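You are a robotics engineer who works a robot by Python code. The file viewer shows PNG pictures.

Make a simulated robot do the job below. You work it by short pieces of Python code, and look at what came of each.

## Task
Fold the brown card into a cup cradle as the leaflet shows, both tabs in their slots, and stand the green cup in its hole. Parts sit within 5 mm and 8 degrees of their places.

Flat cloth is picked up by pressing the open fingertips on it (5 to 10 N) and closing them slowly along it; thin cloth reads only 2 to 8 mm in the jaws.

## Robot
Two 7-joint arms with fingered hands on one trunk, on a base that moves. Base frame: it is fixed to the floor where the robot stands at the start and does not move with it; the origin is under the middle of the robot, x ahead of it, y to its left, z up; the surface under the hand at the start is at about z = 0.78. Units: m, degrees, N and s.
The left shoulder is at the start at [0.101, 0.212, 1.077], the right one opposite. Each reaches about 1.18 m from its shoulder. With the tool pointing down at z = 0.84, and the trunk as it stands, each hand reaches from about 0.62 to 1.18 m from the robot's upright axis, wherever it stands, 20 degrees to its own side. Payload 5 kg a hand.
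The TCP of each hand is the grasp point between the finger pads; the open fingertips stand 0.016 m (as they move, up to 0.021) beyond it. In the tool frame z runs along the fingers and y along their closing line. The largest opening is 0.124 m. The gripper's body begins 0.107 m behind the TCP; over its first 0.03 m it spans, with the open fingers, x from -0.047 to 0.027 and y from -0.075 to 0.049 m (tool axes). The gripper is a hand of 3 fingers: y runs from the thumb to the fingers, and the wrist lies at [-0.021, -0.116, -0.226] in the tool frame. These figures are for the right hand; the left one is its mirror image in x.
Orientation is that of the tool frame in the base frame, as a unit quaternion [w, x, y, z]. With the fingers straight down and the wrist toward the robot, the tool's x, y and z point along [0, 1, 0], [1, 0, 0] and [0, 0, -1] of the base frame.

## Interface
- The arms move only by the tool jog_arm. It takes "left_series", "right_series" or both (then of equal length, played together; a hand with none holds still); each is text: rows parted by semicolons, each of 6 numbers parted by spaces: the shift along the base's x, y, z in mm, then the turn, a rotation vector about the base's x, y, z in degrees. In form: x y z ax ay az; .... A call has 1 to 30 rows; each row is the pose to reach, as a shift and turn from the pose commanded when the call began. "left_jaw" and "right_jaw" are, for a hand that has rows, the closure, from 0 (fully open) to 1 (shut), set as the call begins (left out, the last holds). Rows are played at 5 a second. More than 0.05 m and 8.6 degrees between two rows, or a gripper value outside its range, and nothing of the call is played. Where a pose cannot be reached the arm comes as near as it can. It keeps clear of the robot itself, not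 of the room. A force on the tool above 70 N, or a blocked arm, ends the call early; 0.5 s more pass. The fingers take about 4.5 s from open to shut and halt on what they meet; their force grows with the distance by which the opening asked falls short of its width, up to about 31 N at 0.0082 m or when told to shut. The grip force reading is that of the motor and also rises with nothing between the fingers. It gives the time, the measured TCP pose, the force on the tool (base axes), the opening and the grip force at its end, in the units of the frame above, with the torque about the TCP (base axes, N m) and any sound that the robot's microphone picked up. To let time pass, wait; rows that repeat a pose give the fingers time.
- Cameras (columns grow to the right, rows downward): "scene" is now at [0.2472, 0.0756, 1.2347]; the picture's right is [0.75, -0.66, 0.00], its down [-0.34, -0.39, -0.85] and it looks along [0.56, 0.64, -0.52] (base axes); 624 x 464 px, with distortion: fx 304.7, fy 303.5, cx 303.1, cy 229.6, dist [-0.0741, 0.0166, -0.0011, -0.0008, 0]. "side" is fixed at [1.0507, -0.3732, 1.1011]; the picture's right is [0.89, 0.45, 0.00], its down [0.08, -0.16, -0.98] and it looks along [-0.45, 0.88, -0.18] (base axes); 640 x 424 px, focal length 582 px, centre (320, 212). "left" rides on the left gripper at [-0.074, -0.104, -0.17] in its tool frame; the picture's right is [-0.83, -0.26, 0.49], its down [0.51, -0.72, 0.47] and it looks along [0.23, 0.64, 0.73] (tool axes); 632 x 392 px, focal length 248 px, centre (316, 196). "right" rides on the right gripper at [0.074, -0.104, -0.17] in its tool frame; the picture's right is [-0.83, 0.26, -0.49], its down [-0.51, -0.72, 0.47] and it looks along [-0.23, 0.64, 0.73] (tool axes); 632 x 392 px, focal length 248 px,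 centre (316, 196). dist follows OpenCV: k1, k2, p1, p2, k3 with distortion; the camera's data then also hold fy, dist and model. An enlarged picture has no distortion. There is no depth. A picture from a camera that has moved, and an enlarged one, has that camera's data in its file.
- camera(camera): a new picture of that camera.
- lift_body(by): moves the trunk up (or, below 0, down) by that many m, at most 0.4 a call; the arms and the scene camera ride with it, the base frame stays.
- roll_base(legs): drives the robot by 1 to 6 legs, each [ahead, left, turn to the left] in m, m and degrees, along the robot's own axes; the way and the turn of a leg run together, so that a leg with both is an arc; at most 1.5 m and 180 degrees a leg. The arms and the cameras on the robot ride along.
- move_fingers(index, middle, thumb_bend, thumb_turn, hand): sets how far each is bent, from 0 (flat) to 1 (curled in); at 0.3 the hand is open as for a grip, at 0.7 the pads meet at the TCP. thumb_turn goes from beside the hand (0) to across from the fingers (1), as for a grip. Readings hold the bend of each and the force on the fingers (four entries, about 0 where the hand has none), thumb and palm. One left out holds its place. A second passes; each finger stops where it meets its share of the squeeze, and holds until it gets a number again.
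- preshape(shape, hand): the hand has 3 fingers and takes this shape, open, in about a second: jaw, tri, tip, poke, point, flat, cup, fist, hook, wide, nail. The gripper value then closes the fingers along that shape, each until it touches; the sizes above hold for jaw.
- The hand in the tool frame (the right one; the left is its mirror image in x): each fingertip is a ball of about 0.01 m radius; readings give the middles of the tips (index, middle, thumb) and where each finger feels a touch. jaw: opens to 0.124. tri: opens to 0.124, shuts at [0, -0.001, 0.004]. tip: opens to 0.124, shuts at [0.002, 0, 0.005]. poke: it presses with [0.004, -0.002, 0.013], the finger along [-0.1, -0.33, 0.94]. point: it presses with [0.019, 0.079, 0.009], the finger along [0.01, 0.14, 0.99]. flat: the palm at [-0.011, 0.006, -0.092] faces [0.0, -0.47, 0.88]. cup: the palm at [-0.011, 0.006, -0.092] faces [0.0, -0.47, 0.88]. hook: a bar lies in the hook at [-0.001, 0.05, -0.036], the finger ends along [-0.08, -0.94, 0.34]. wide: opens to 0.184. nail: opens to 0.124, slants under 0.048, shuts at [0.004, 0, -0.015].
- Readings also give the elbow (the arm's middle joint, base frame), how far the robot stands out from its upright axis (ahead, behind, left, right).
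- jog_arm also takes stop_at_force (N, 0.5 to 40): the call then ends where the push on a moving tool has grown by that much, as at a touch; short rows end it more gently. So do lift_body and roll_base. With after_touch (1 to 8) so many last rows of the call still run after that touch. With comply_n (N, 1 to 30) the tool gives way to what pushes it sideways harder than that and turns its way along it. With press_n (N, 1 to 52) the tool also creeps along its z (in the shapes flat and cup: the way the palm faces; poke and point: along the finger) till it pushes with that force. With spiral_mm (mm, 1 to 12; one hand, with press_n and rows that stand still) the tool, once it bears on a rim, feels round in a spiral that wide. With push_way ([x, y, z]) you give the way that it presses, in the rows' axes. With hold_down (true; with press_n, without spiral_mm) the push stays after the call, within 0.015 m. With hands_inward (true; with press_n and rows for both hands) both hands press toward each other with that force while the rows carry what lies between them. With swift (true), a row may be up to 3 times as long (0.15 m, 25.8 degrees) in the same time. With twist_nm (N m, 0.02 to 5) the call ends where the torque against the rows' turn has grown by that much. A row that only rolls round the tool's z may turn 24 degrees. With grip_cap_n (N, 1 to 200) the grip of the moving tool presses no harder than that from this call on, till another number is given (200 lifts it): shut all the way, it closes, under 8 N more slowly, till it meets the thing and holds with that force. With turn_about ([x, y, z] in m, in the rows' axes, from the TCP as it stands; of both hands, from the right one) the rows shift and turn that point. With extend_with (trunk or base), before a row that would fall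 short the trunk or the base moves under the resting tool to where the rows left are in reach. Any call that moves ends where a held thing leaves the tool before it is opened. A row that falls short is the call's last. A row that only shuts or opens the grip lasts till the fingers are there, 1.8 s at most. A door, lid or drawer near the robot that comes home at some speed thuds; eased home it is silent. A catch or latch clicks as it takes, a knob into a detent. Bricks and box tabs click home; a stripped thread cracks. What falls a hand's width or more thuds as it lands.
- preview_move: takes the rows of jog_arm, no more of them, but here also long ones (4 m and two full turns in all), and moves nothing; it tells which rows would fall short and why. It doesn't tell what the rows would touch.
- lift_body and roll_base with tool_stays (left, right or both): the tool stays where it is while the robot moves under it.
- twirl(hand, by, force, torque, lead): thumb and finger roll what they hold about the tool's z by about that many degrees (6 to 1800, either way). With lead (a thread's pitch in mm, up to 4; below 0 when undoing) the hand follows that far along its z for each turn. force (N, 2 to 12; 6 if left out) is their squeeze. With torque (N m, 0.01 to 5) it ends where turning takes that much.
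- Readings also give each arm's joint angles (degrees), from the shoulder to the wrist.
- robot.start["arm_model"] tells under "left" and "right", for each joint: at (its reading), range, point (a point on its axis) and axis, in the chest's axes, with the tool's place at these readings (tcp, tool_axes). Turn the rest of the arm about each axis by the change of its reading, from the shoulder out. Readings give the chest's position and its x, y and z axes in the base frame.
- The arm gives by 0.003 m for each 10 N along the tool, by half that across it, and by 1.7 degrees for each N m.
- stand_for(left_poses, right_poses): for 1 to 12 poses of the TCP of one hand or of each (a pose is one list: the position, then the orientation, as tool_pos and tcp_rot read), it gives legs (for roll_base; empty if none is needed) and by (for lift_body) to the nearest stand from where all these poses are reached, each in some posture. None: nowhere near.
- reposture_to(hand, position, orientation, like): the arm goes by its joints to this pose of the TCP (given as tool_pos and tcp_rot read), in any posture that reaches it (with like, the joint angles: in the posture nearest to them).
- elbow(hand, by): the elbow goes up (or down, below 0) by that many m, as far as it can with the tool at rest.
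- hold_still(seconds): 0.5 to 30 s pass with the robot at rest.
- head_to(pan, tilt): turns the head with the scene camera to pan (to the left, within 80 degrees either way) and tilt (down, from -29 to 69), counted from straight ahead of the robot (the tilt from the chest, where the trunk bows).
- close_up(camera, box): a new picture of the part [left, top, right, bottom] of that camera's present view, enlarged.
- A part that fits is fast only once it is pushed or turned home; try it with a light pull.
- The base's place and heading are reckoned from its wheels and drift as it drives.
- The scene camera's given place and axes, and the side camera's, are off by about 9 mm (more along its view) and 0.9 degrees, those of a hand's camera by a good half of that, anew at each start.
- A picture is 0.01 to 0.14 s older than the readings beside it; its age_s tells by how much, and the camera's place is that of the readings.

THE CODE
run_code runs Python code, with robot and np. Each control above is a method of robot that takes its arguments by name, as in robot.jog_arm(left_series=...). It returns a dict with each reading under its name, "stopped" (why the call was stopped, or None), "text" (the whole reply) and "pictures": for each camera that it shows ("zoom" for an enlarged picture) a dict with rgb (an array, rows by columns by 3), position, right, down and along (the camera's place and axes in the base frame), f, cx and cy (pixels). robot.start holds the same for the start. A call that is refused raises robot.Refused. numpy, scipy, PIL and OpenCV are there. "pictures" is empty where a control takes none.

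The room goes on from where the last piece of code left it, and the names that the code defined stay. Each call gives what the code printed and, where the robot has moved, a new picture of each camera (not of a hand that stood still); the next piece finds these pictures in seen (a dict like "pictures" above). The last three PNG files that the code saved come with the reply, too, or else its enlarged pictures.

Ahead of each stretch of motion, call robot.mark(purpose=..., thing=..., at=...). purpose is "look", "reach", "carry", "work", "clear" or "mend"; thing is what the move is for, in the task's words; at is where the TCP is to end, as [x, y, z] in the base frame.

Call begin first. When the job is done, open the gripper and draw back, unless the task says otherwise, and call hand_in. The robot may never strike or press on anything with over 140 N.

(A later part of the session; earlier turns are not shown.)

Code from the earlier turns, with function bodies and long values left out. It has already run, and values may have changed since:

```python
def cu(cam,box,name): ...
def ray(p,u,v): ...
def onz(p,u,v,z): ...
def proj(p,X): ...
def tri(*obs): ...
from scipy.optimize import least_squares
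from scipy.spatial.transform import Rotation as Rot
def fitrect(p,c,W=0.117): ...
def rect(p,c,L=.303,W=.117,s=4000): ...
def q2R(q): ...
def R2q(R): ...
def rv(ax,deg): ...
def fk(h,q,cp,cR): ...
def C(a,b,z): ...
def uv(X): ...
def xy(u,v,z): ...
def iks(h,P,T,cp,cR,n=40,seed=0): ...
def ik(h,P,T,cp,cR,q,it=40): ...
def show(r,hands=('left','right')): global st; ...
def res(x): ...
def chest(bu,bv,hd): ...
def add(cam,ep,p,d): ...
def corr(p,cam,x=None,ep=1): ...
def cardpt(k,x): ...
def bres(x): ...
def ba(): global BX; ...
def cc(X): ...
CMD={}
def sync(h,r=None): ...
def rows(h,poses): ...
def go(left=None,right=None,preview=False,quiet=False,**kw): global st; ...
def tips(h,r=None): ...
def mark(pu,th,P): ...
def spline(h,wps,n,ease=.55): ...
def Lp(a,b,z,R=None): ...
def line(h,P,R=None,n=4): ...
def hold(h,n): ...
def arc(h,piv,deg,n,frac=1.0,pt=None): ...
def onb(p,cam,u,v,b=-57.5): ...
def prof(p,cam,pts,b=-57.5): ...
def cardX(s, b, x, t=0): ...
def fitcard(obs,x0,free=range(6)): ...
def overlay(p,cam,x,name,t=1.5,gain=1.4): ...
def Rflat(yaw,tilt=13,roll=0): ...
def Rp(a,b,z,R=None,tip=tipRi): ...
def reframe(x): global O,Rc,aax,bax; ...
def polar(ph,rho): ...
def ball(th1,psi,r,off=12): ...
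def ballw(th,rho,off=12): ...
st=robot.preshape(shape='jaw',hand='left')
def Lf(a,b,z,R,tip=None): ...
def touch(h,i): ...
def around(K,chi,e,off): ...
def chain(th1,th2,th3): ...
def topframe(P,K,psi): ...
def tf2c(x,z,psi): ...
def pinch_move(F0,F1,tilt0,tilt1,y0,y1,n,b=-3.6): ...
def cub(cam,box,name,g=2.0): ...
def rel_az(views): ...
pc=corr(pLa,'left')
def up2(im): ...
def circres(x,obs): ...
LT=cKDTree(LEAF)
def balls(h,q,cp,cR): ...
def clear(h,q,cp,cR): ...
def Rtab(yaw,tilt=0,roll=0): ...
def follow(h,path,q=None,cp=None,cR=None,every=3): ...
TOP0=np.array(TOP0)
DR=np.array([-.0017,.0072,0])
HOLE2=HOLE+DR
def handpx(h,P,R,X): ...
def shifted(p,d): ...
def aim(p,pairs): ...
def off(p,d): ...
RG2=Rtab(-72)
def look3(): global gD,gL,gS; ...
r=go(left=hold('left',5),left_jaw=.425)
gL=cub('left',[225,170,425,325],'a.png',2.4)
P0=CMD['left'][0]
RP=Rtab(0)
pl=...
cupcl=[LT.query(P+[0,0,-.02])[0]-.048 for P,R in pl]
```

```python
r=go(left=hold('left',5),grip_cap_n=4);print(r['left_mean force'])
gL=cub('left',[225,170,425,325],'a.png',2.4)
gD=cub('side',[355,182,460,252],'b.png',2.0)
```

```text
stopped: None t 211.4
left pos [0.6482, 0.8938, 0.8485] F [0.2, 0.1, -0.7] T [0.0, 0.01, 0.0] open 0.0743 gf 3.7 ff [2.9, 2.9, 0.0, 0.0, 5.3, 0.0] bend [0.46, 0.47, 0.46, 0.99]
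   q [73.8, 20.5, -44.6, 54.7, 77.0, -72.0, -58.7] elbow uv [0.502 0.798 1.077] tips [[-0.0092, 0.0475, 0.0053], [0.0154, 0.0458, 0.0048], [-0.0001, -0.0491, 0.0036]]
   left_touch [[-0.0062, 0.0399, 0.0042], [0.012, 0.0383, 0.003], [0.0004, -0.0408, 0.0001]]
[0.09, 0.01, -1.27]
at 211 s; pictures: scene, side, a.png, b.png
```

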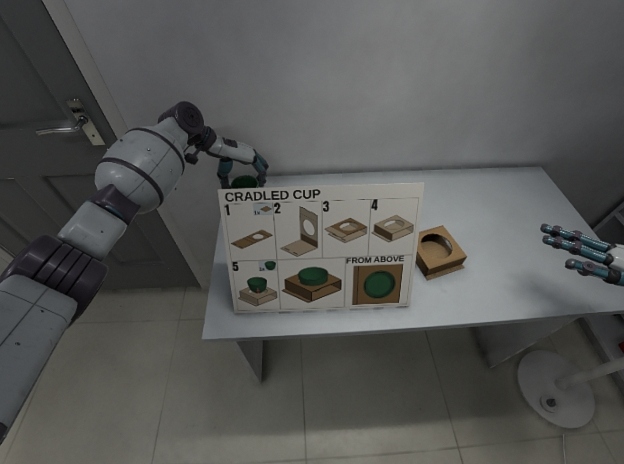

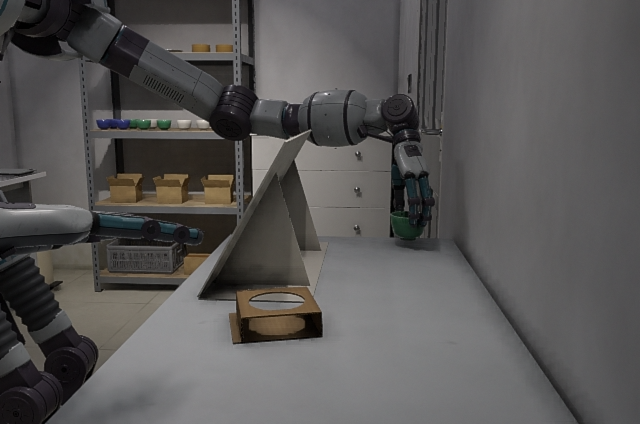

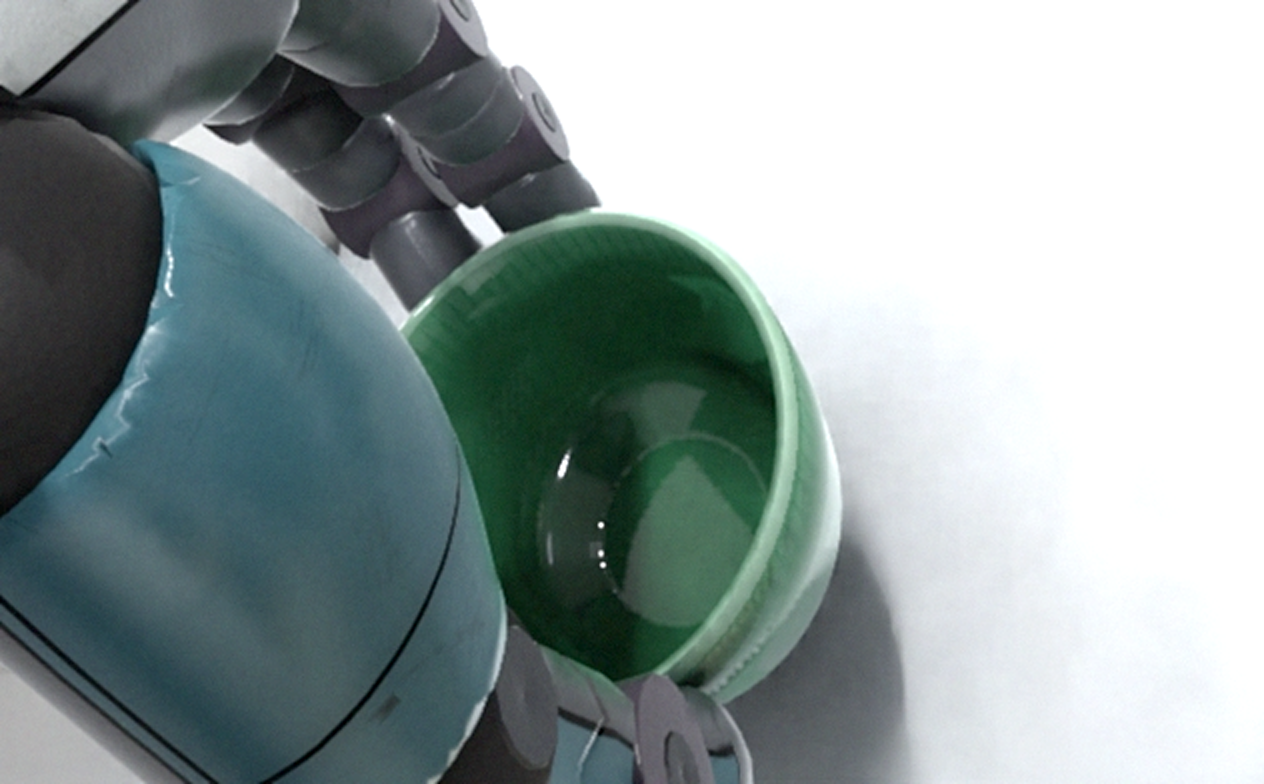

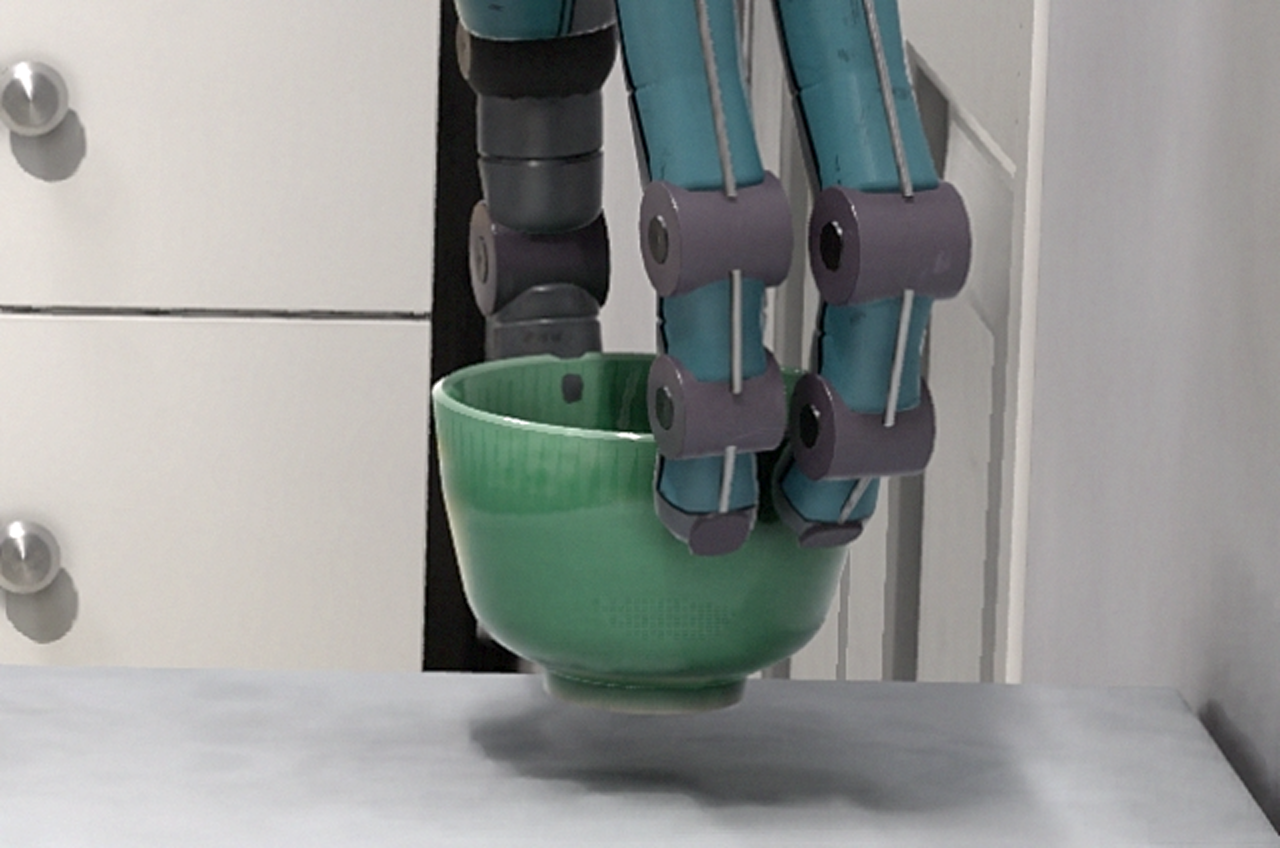

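```python
P0=CMD['left'][0];RP=Rtab(4)
pl=spline('left',[(P0+xy(-.012,-.005,.10),Rtab(-70)),(xy(.905,.46,1.08),Rtab(-58)),(xy(.86,.25,1.13),Rtab(-34)),(xy(.77,.065,1.11),Rtab(-7)),(HOLE2+xy(.003,-.005,.19),RP),(HOLE2+[0,0,.068],RP)],30,.8)
follow('left',pl,every=6)
mark('carry','green cup',HOLE2+[0,0,.018])
r=go(left=pl)
```

```text
0 [0.946 0.569 0.858] [ 74.  21. -45.  56.  77. -72. -58.] leaf 0.096 wall 0.057 el [0.5  0.8  1.08] wr [0.93 0.69 1.08] e0.000
6 [0.929 0.545 0.996] [ 78.  24. -44.  70.  75. -78. -40.] leaf 0.134 wall 0.069 el [0.51 0.83 1.11] wr [0.9  0.66 1.22] e0.000
12 [0.886 0.35  1.117] [ 85.  14. -50.  85.  56. -82.   6.] leaf 0.119 wall 0.091 el [0.55 0.74 1.15] wr [0.82 0.45 1.34] e0.000
18 [0.794 0.108 1.121] [ 88. -10. -61.  81.  29. -95.  52.] leaf 0.057 wall 0.163 el [0.56 0.54 1.17] wr [0.69 0.16 1.35] e0.000
24 [0.708 0.054 0.975] [  77.  -16.  -72.   80.   15. -102.   77.] leaf 0.057 wall 0.248 el [0.51 0.49 1.09] wr [0.59 0.07 1.2 ] e0.000
29 [0.707 0.058 0.886] [ 72. -14. -77.  76.  12. -95.  79.] leaf 0.048 wall 0.249 el [0.49 0.5  1.05] wr [0.59 0.07 1.11] e0.000
stopped: None t 217.8
left pos [0.6263, 0.3325, 0.8855] F [0.1, -0.7, -0.9] T [-0.01, -0.01, 0.0] open 0.0747 gf 3.9 ff [2.6, 3.0, 0.0, 0.0, 4.9, 0.0] bend [0.46, 0.47, 0.46, 0.99]
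   q [86.2, -12.8, -92.3, 76.7, 31.0, -89.7, 93.2] elbow uv [0.543 0.512 1.142] tips [[-0.0081, 0.0468, 0.0053], [0.0154, 0.0458, 0.0048], [-0.0001, -0.0491, 0.0036]]
   left_touch [[-0.0065, 0.0398, 0.0043], [0.0114, 0.0394, 0.0035], [0.0003, -0.041, -0.0002]]
at 218 s; pictures: scene, left, side
```

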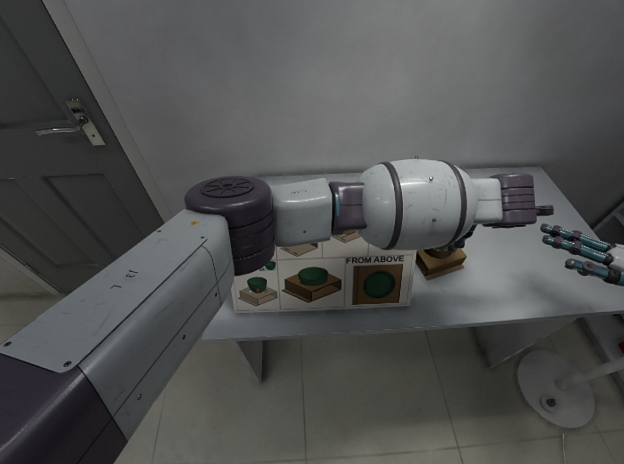

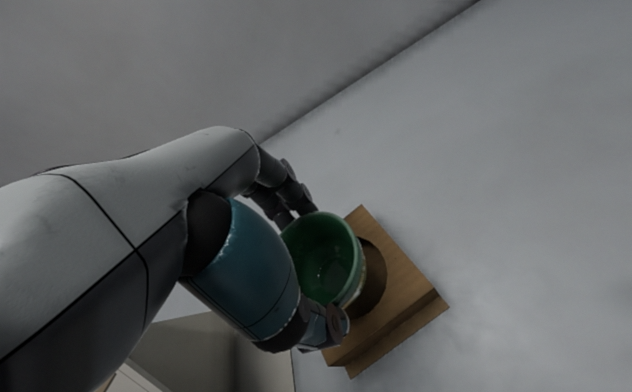

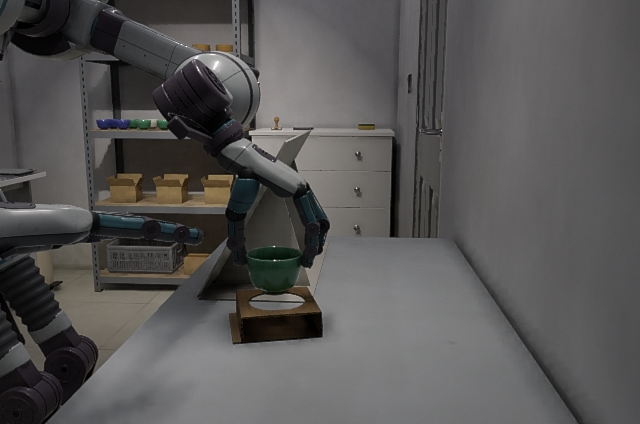

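```python
kD=cub('side',[190,232,366,349],'a.png',2.0)
kR=cub('right',[195,75,345,200],'b.png',2.2)
kL=cub('left',[250,195,470,385],'c.png',2.2)
print(clear('left',np.array(st['left_joint angles']),np.array(st['chest position']),np.array(st['chest axes']).T))
```

```text
(np.float64(0.046246403185084634), np.float64(0.2503040718306474), array([0.5446, 0.5133, 1.1421]), array([0.5878, 0.0732, 1.1116]))
at 218 s; pictures: a.png, b.png, c.png
```

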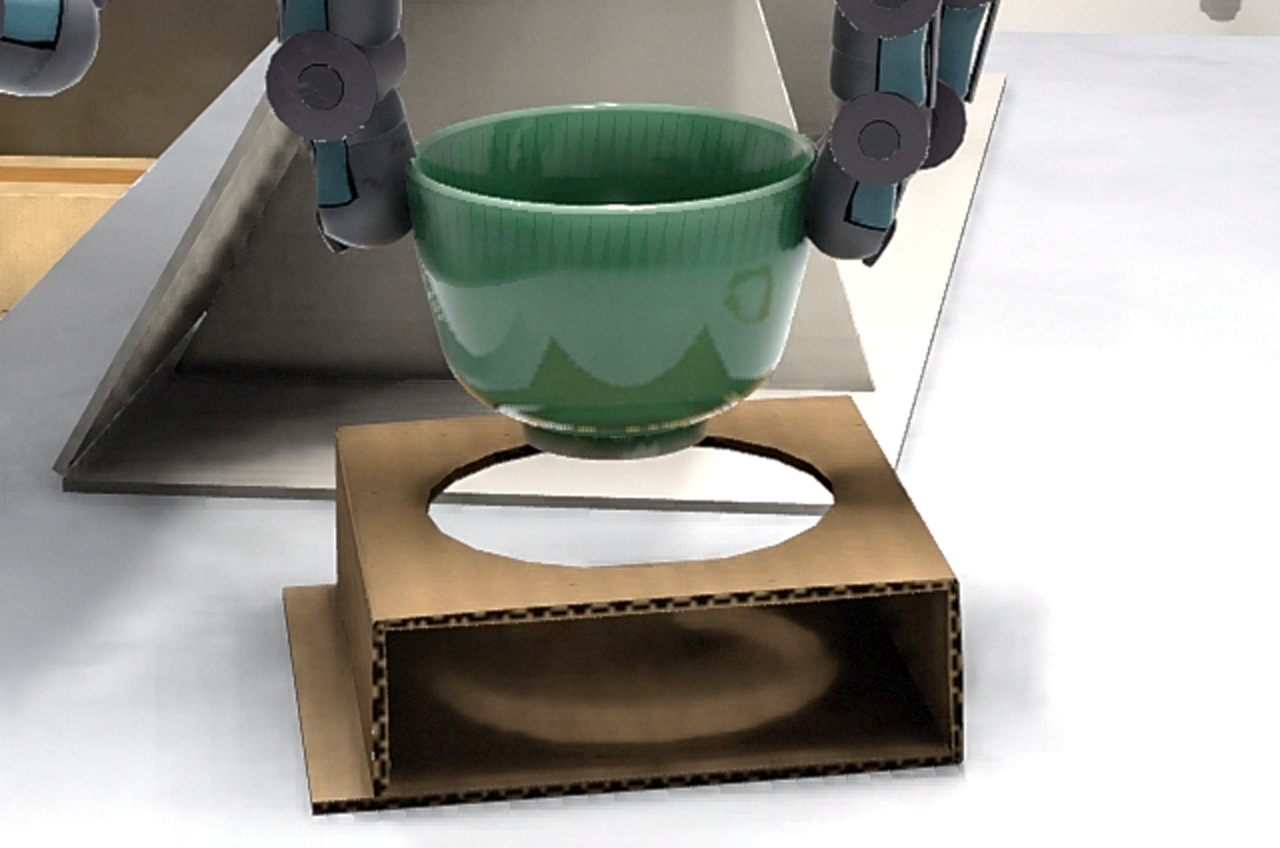

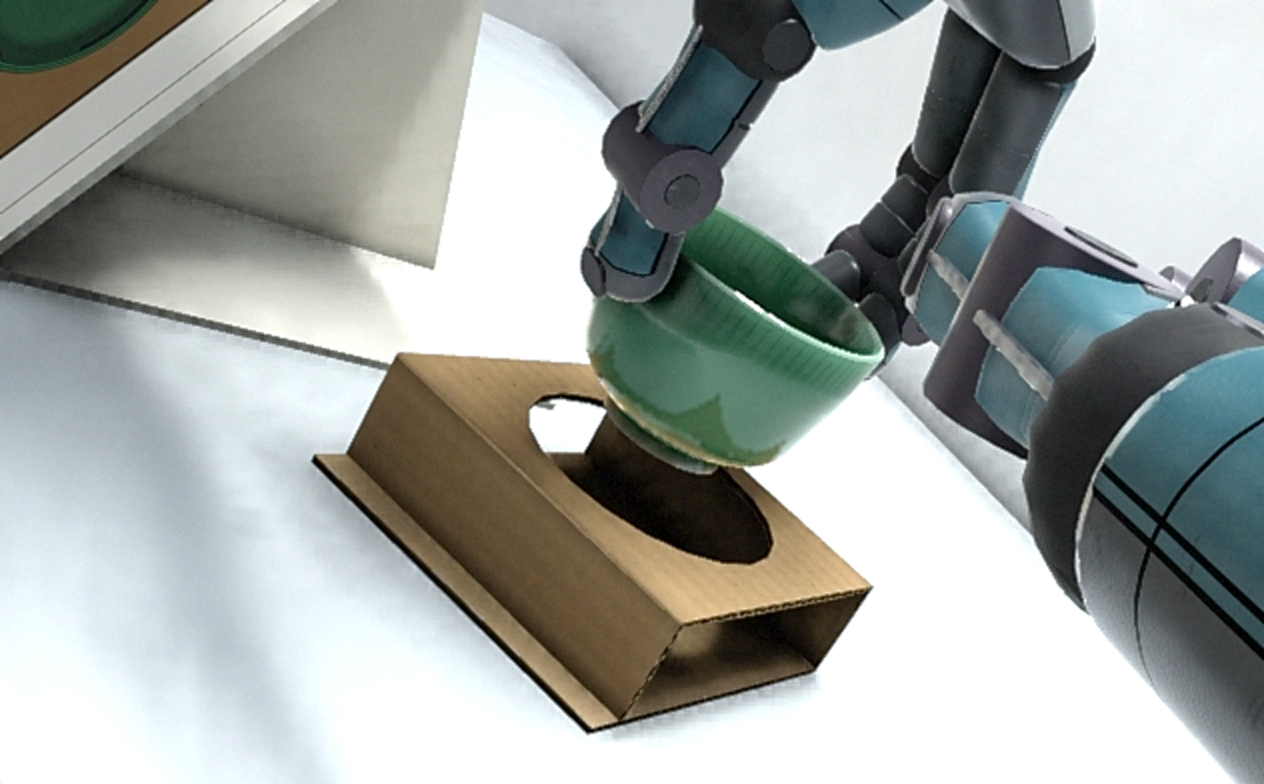

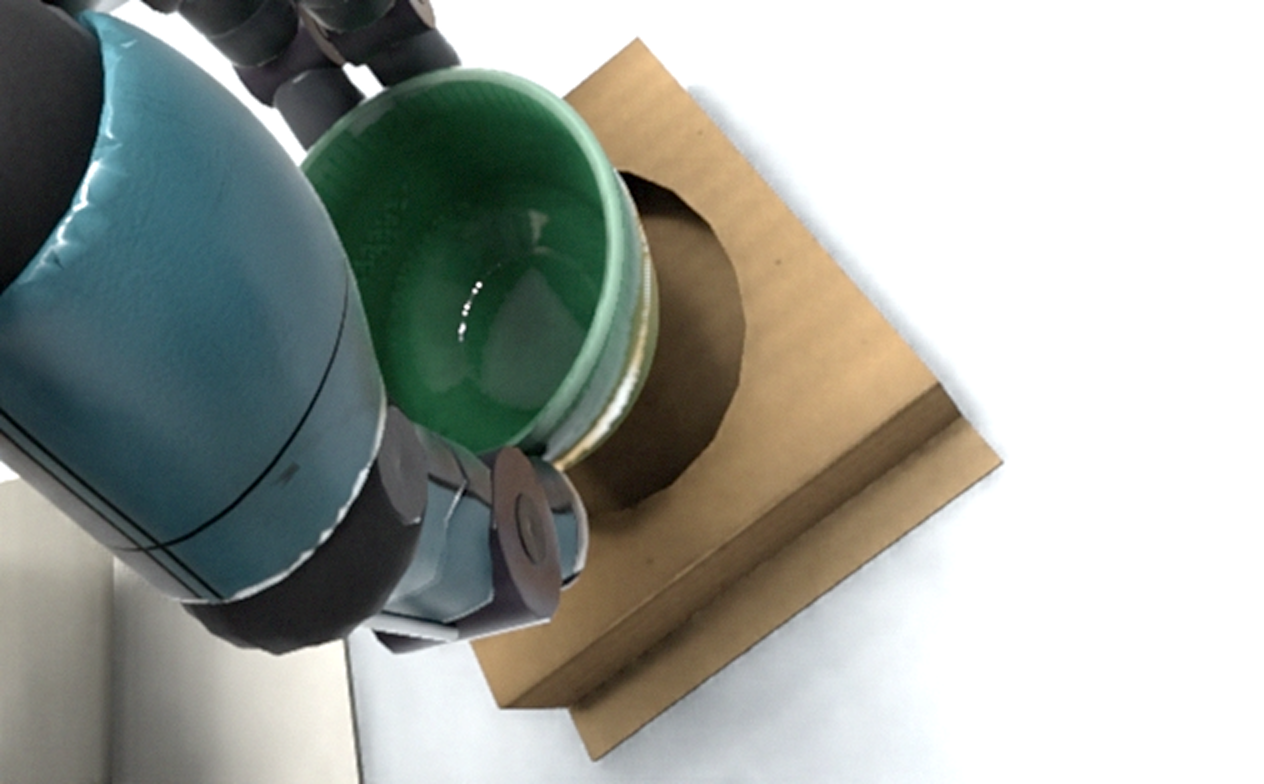

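```python
T2=TOP0+DR;T2[:,2]=.8183;HC=T2.mean(0)
def reaim(p,pairs):
    def mk(e):
        Rm=np.array([p['right'],p['down'],p['along']]).T;Rm=Rot.from_rotvec(e[3:]).as_matrix()@Rm
        q=dict(p);q.update(position=np.array(p['position'])+e[:3],right=Rm[:,0],down=Rm[:,1],along=Rm[:,2]);return q
    f=lambda e:np.r_[np.concatenate([proj(mk(e),X)-np.array(px)/2 for X,px in pairs]),e[:3]/.003,e[3:]/.004]
    o=least_squares(f,np.zeros(6));print('reaim',(o.x*1000).round(1),np.abs(o.fun[:-6]).max().round(1));return mk(o.x)
qD=reaim(shifted(corr(kD,'side'),DR),list(zip(T2,[(337,427),(375,621),(955,578),(850,396)])))
qR=reaim(corr(kR,'right'),list(zip(T2,[(398,352),(680,623),(873,586)])))
qL=reaim(corr(kL,'left'),list(zip(T2,[(498,707),(941,383),(638,37)])))
ob=[(qD,np.array([(408,165),(450,124),(540,106),(640,103),(740,113),(795,132),(815,165),(770,194),(680,212),(570,215),(470,203)])/2),
(qR,np.array([(718,208),(770,233),(820,273),(865,318),(885,352),(870,365),(820,350),(760,318),(700,275)])/2),
(qL,np.array([(300,166),(340,118),(400,82),(470,67),(540,85),(590,135),(622,230),(608,325),(570,405)])/2)]
for sel in [(0,1,2),(1,2),(0,1),(0,2)]:
    o=least_squares(circres,[*HC[:2],.89,.042],args=([ob[i] for i in sel],),diff_step=1e-4)
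    print(sel,'rim-hole uv mm',(uv(o.x[:3]-HC)*1000).round(1),o.x[3].round(4),np.abs(o.fun).max().round(1))
of=[(qD,np.array([(523,436),(545,451),(615,461),(680,451),(705,435)])/2),(qR,np.array([(608,415),(630,440),(670,465),(700,475),(715,472)])/2)]
o=least_squares(circres,[*HC[:2],.83,.019],args=(of,),diff_step=1e-4);print('foot',(uv(o.x[:3]-HC)*1000).round(1),o.x[3].round(4),np.abs(o.fun).max().round(1))
print('tcp',(uv(np.array(st['left_tool_pos'])-HC)*1000).round(1),q2R(st['left_tcp_rot'])[:,2])
```

```text
reaim [ 0.4  0.8  0.7 -1.9  1.1  0.3] 0.9
reaim [-0.2  1.5  1.2 -0.8  0.3  1.6] 0.8
reaim [ 0.5  3.5 -2.1 -0.2  0.9  1.6] 1.8
(0, 1, 2) rim-hole uv mm [-3.   4.1 70.4] 0.0417 1.4
(1, 2) rim-hole uv mm [-3.   4.  70.5] 0.0417 1.4
(0, 1) rim-hole uv mm [-2.8  3.2 70.7] 0.042 1.3
(0, 2) rim-hole uv mm [-3.1  4.3 70.3] 0.0417 1.0
foot [-3.3  3.  13.4] 0.0187 0.2
tcp [-0.2  2.9 67.2] [ 0.0011  0.0017 -1.    ]
at 218 s; pictures: none, as the robot has not moved
```

```python
P0=CMD['left'][0];d=xy(.003,-.0036,0)
pl=spline('left',[(P0+d+[0,0,-.014],RP),(P0+d+[0,0,-.042],RP)],9,.7)
r=go(left=pl,stop_at_force=3)
kD=cub('side',[205,255,351,352],'a.png',2.0)
kR=cub('right',[205,100,335,200],'b.png',2.2)
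kL=cub('left',[250,185,470,385],'c.png',2.2)
```

```text
stopped: None t 220.2
left pos [0.6318, 0.3287, 0.8432] F [-0.2, 0.6, -1.8] T [-0.03, 0.02, 0.0] open 0.0747 gf 3.8 ff [2.7, 3.0, 0.0, 0.0, 5.1, 0.0] bend [0.46, 0.47, 0.46, 0.99]
   q [81.5, -13.7, -91.7, 72.6, 26.1, -87.3, 91.4] elbow uv [0.525 0.503 1.109] tips [[-0.0081, 0.0468, 0.0053], [0.0154, 0.0458, 0.0048], [-0.0001, -0.0491, 0.0036]]
   left_touch [[-0.0063, 0.0402, 0.0038], [0.0122, 0.039, 0.0028], [0.0, -0.0413, 0.0004]]
at 220 s; pictures: scene, left, side, a.png, b.png, c.png
```

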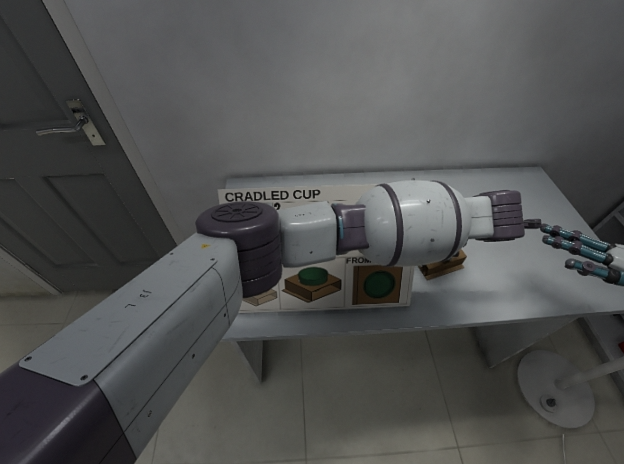

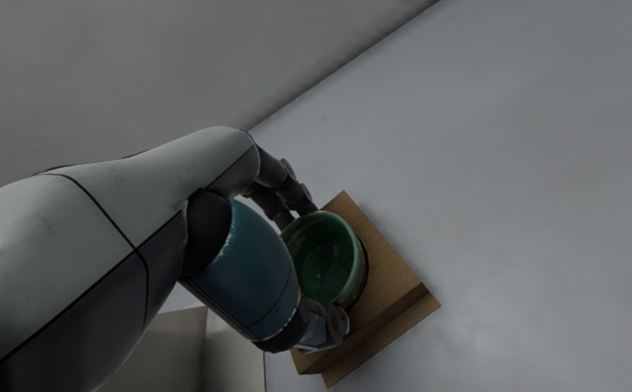

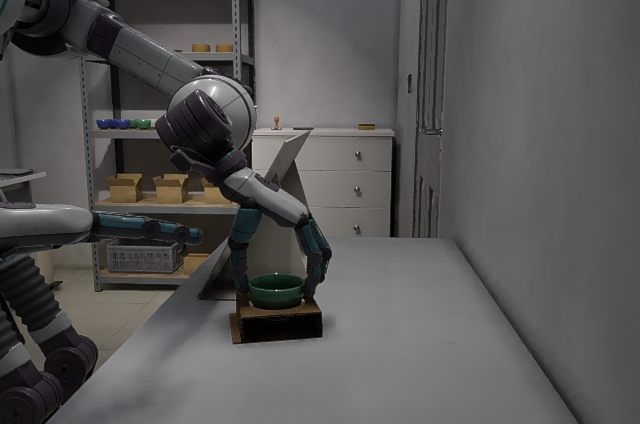

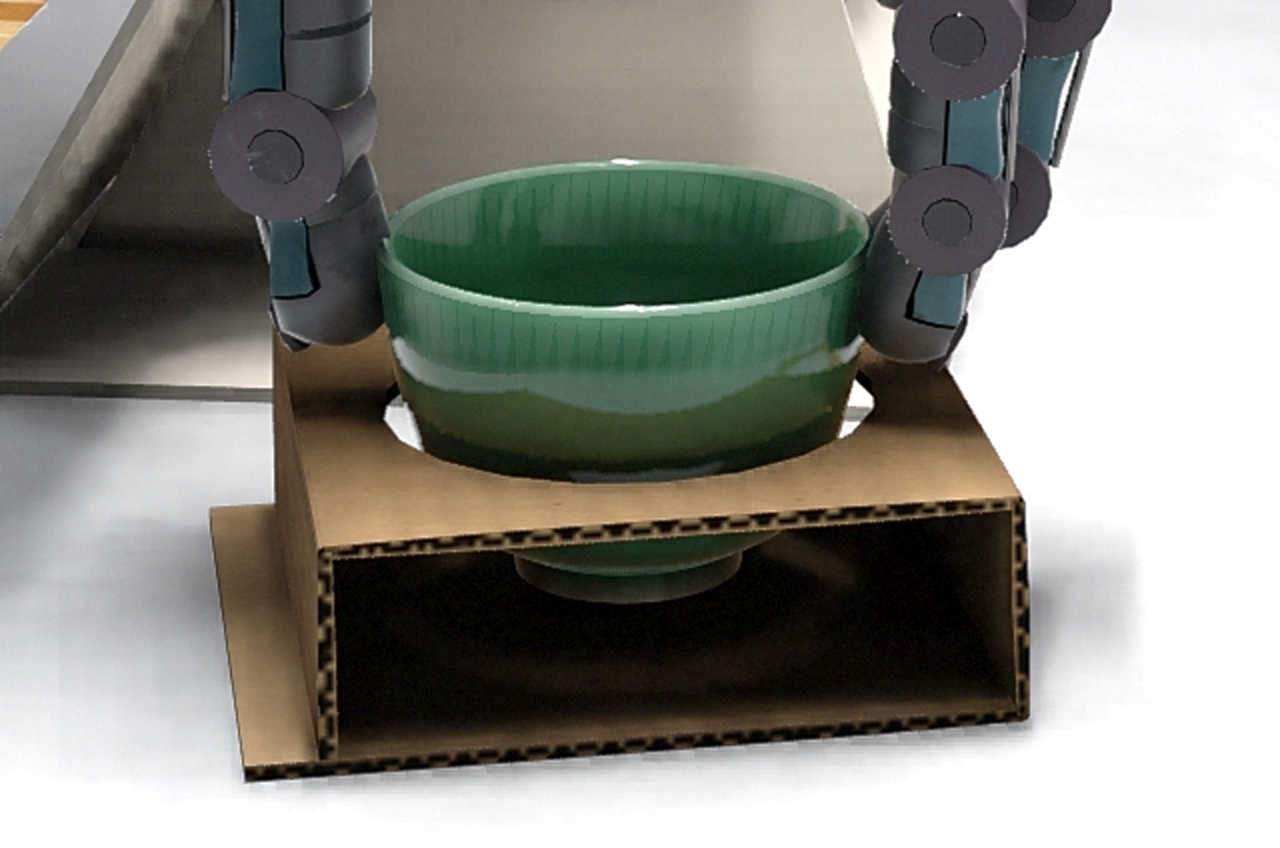

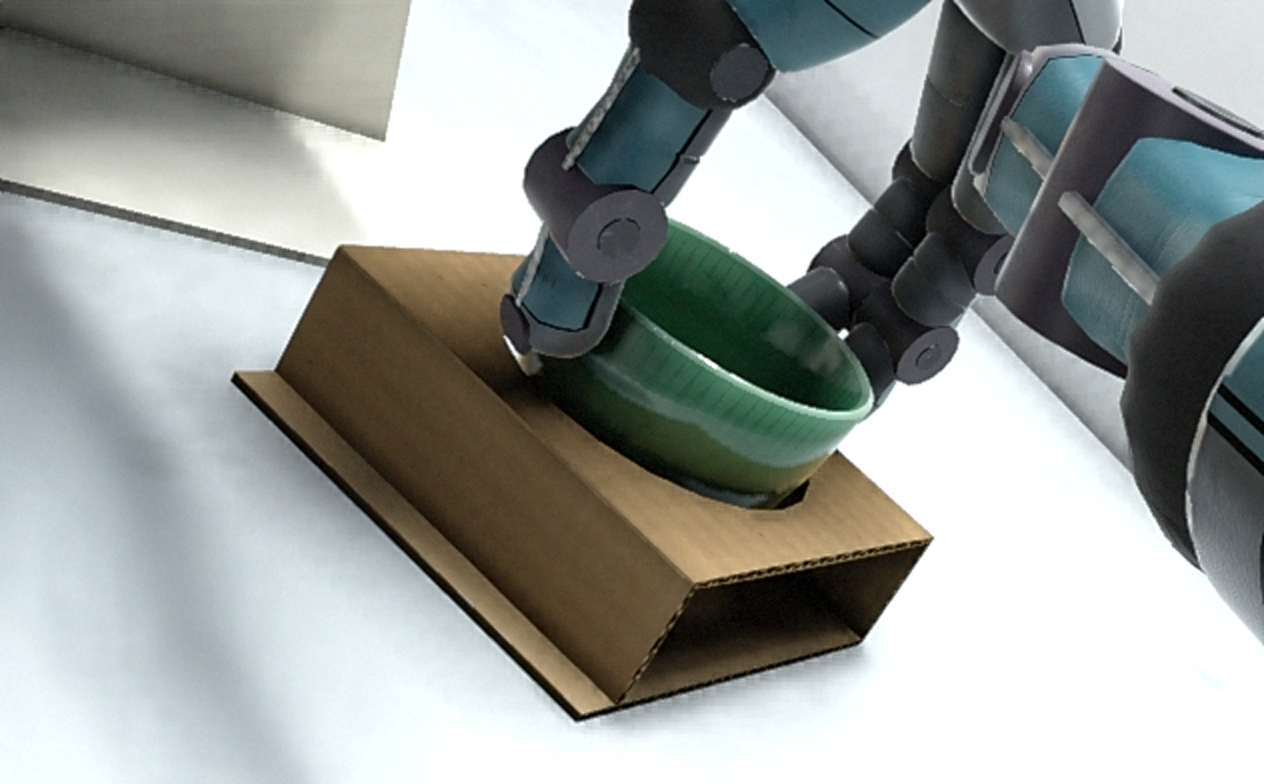

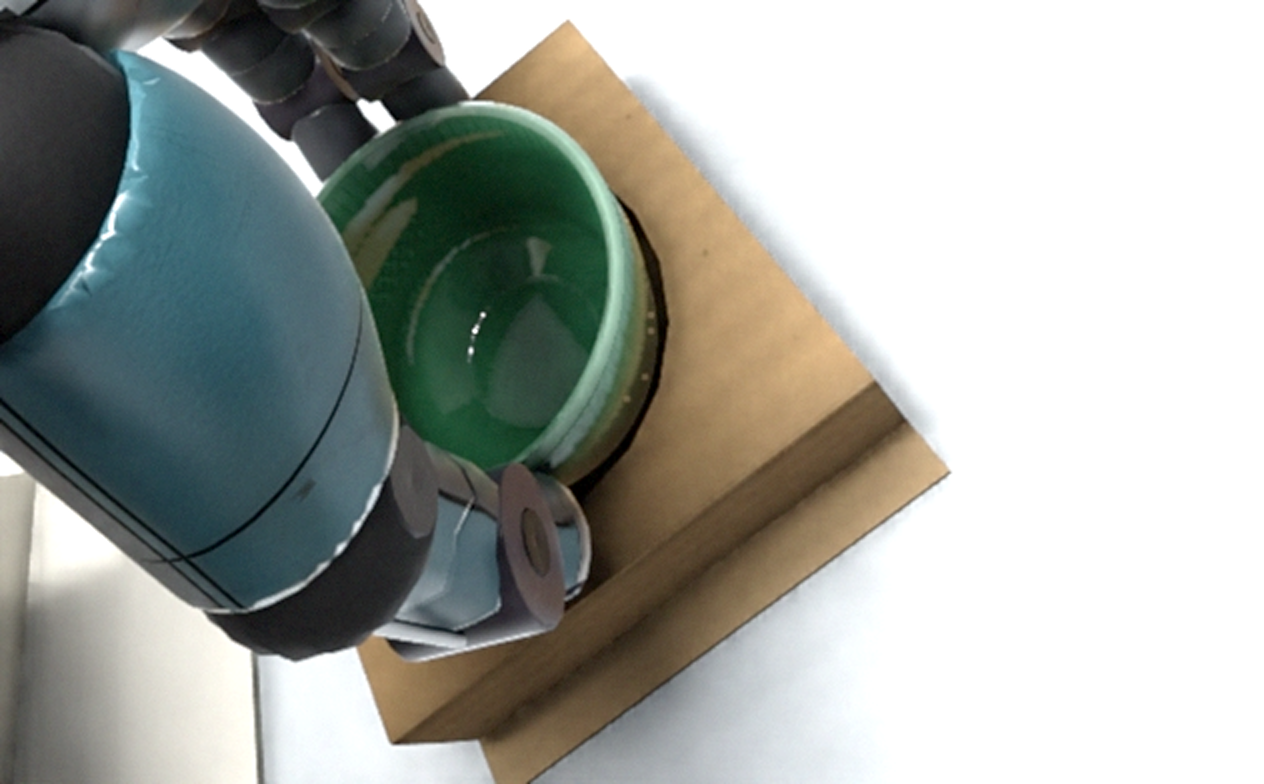

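```python
qD=reaim(shifted(corr(kD,'side'),DR),[(T2[1],(319,549)),(T2[2],(1020,496))])
qR=reaim(corr(kR,'right'),list(zip(T2,[(339,244),(694,584),(934,538)])))
qL=reaim(corr(kL,'left'),list(zip(T2,[(392,742),(875,379),(569,19)])))
ob=[(qD,np.array([(379,245),(430,193),(530,167),(640,160),(760,170),(840,195),(870,235),(825,282),(720,310),(620,318),(480,304)])/2),
(qR,np.array([(666,217),(740,253),(800,300),(850,350),(874,400),(850,420),(790,410),(710,372),(650,328)])/2),
(qL,np.array([(314,198),(355,152),(415,116),(480,101),(550,119),(597,167),(626,260),(612,350),(575,427)])/2)]
o=least_squares(circres,[*HC[:2],.85,.042],args=(ob,),diff_step=1e-4);print('rim',(uv(o.x[:3]-HC)*1000).round(1),o.x[3].round(4),np.abs(o.fun).max().round(1));cx_=o.x[:2]
of=[(qD,np.array([(515,565),(545,592),(630,604),(710,590),(743,560)])/2)]
o=least_squares(lambda z:circres([*cx_,z[0],z[1]],of),[.79,.019],diff_step=1e-4);print('foot z',o.x.round(4))
print('base top',tri((qD,319/2,760/2),(qR,619/2,703/2)),tri((qD,210/2,508/2),(qR,236/2,372/2)))
print('thumb nail',tri((qD,296/2,352/2),(qR,526/2,354/2)))
```

```text
reaim [-0.3  0.7 -0.  -2.   3.1 -1.4] 0.7
reaim [ 0.   2.7  0.8 -1.  -0.1  1.5] 0.8
reaim [ 0.7  3.5 -0.3  0.2  0.6  0.4] 1.2
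rim [ 0.1 -1.2 29.4] 0.0416 1.2
foot z [0.7906 0.0191]
base top (array([0.619 , 0.2495, 0.7843]), [0.4, 0.4]) (array([0.539 , 0.3341, 0.7837]), [0.2, 0.2])
thumb nail (array([0.5819, 0.3001, 0.8296]), [0.2, 0.2])
at 220 s; pictures: none, as the robot has not moved
```

```python
P0=CMD['left'][0]
pl=spline('left',[(P0+xy(0,.0006,-.0072),RP)],5,.7);pl+=[pl[-1]]*3
r=go(left=pl,stop_at_force=3.5);print(r.get('left_mean force'))
kD=cub('side',[205,255,351,352],'a.png',2.0)
kR=cub('right',[205,100,335,200],'b.png',2.2)
```

```text
stopped: None t 222.0
left pos [0.6303, 0.3283, 0.8375] F [-0.3, 0.5, -0.2] T [0.01, -0.01, 0.02] open 0.0747 gf 4.2 ff [2.5, 2.8, 0.0, 0.0, 5.0, 0.1] bend [0.46, 0.47, 0.46, 0.99]
   q [81.0, -13.7, -91.9, 72.3, 25.7, -86.9, 91.5] elbow uv [0.525 0.505 1.105] tips [[-0.0081, 0.0468, 0.0053], [0.0154, 0.0458, 0.0048], [-0.0001, -0.0491, 0.0036]]
   left_touch [[-0.0063, 0.0402, 0.0037], [0.0113, 0.039, 0.0035], [0.0, -0.0412, -0.0001]]
[-0.19, 0.32, 0.22]
at 222 s; pictures: scene, left, side, a.png, b.png
```

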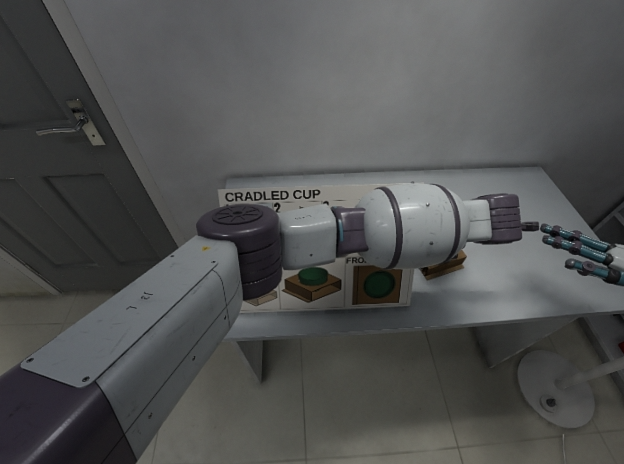

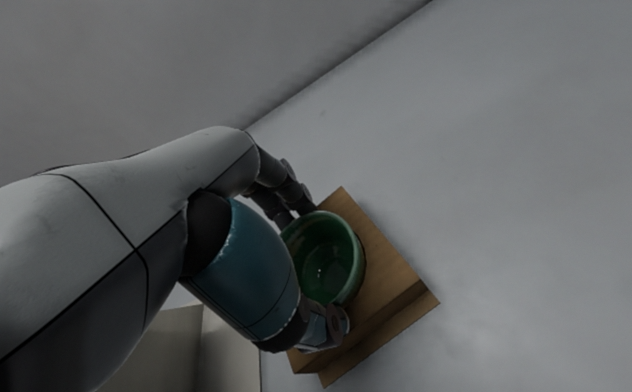

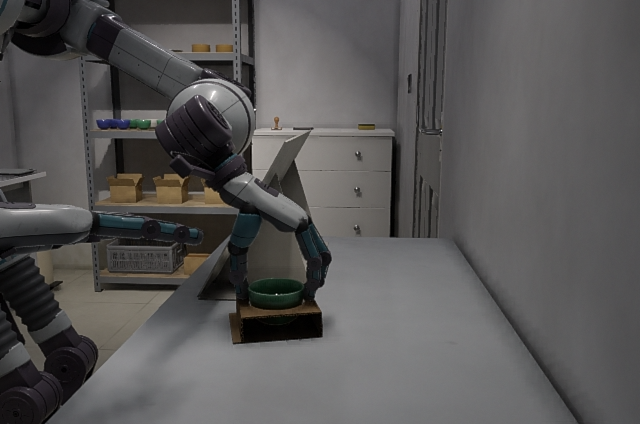

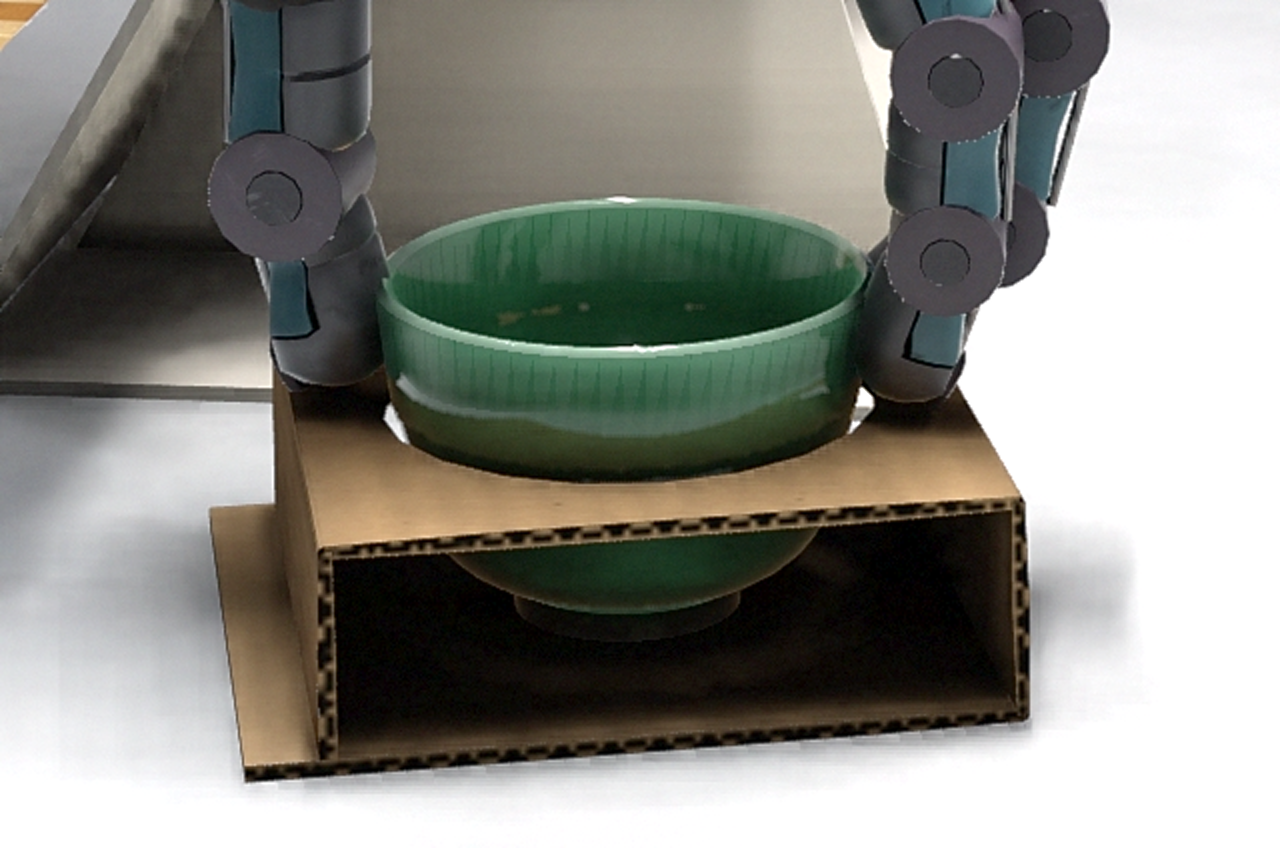

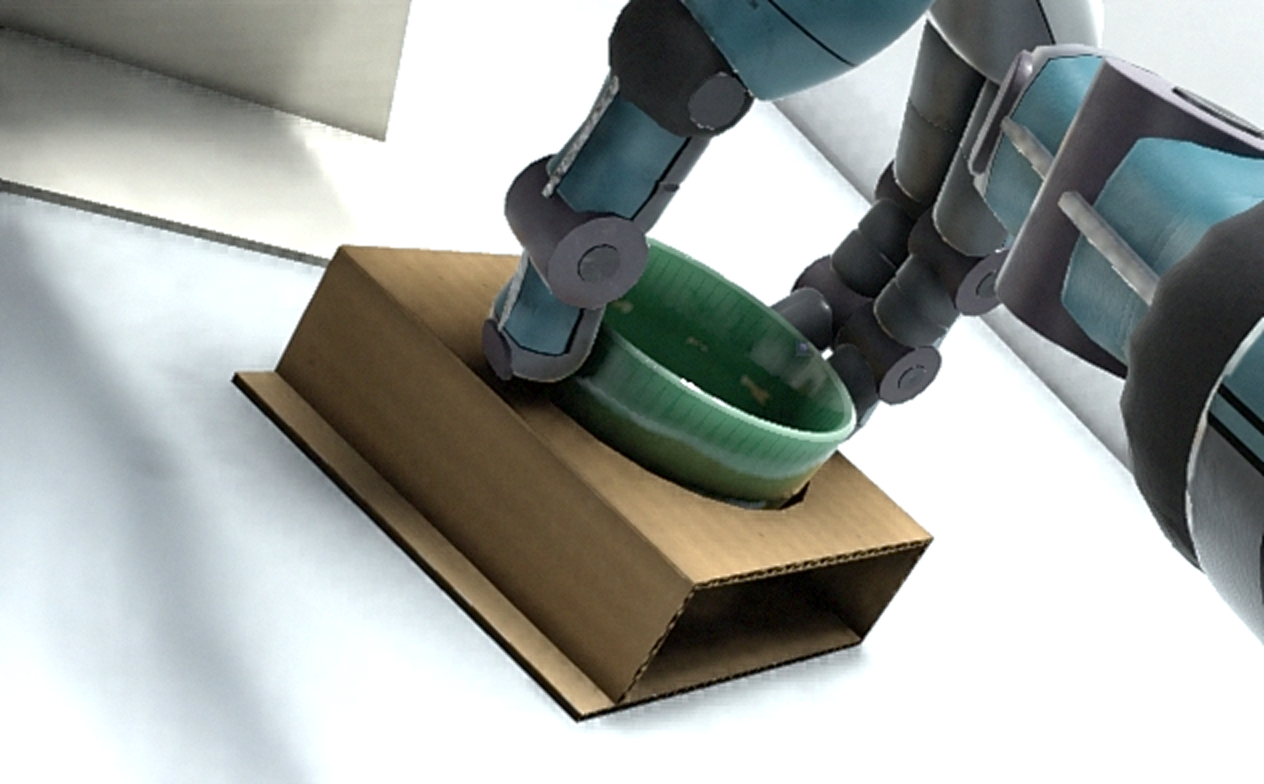

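```python
P0=CMD['left'][0];PE=xy(.665,.05,1.01)
mark('clear','green cup',PE)
r=go(left=hold('left',1),left_jaw=.22,quiet=True);print(r['left_opening'],r['left_finger forces'],r['stopped'])
assert r['left_opening']>.09 and max(r['left_finger forces'])<.6
pl=spline('left',[(P0+[0,0,.045],RP),(PE,Rtab(2,6))],11,.8)
r=go(left=pl,left_jaw=.05)
kD=cub('side',[215,268,340,351],'a.png',1.9)
kR=cub('right',[210,112,325,198],'b.png',2.1)
pc=proj(corr(r['pictures']['left'],'left'),HC);print(pc)
kL=cub('left',[int(pc[0]-90),int(min(pc[1]+70,392)-140),int(pc[0]+90),int(min(pc[1]+70,392))],'c.png',2.0)
```

```text
0.0973 [0.0, 0.0, 0.0, 0.0, 0.1, 0.1] None
stopped: None t 226.1
left pos [0.591, 0.3057, 1.0095] F [-0.4, -1.2, 0.1] T [0.01, -0.01, 0.02] open 0.1173 gf 0.1 ff [0.0, 0.0, 0.1, 0.1, 0.0, 0.1] bend [0.32, 0.32, 0.33, 0.97]
   q [93.1, -13.6, -88.7, 88.2, 31.8, -101.2, 95.2] elbow uv [0.564 0.505 1.196] tips [[-0.0096, 0.0665, 0.0053], [0.016, 0.0681, 0.0052], [0.0003, -0.0698, 0.0037]]
Traceback (most recent call last):
  File "code116", line 9, in <module>
    pc=proj(corr(r['pictures']['left'],'left'),HC);print(pc)
                 ~~~~~~~~~~~~~^^^^^^^^
KeyError: 'left'
at 226 s; pictures: scene, left, side, a.png, b.png
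```

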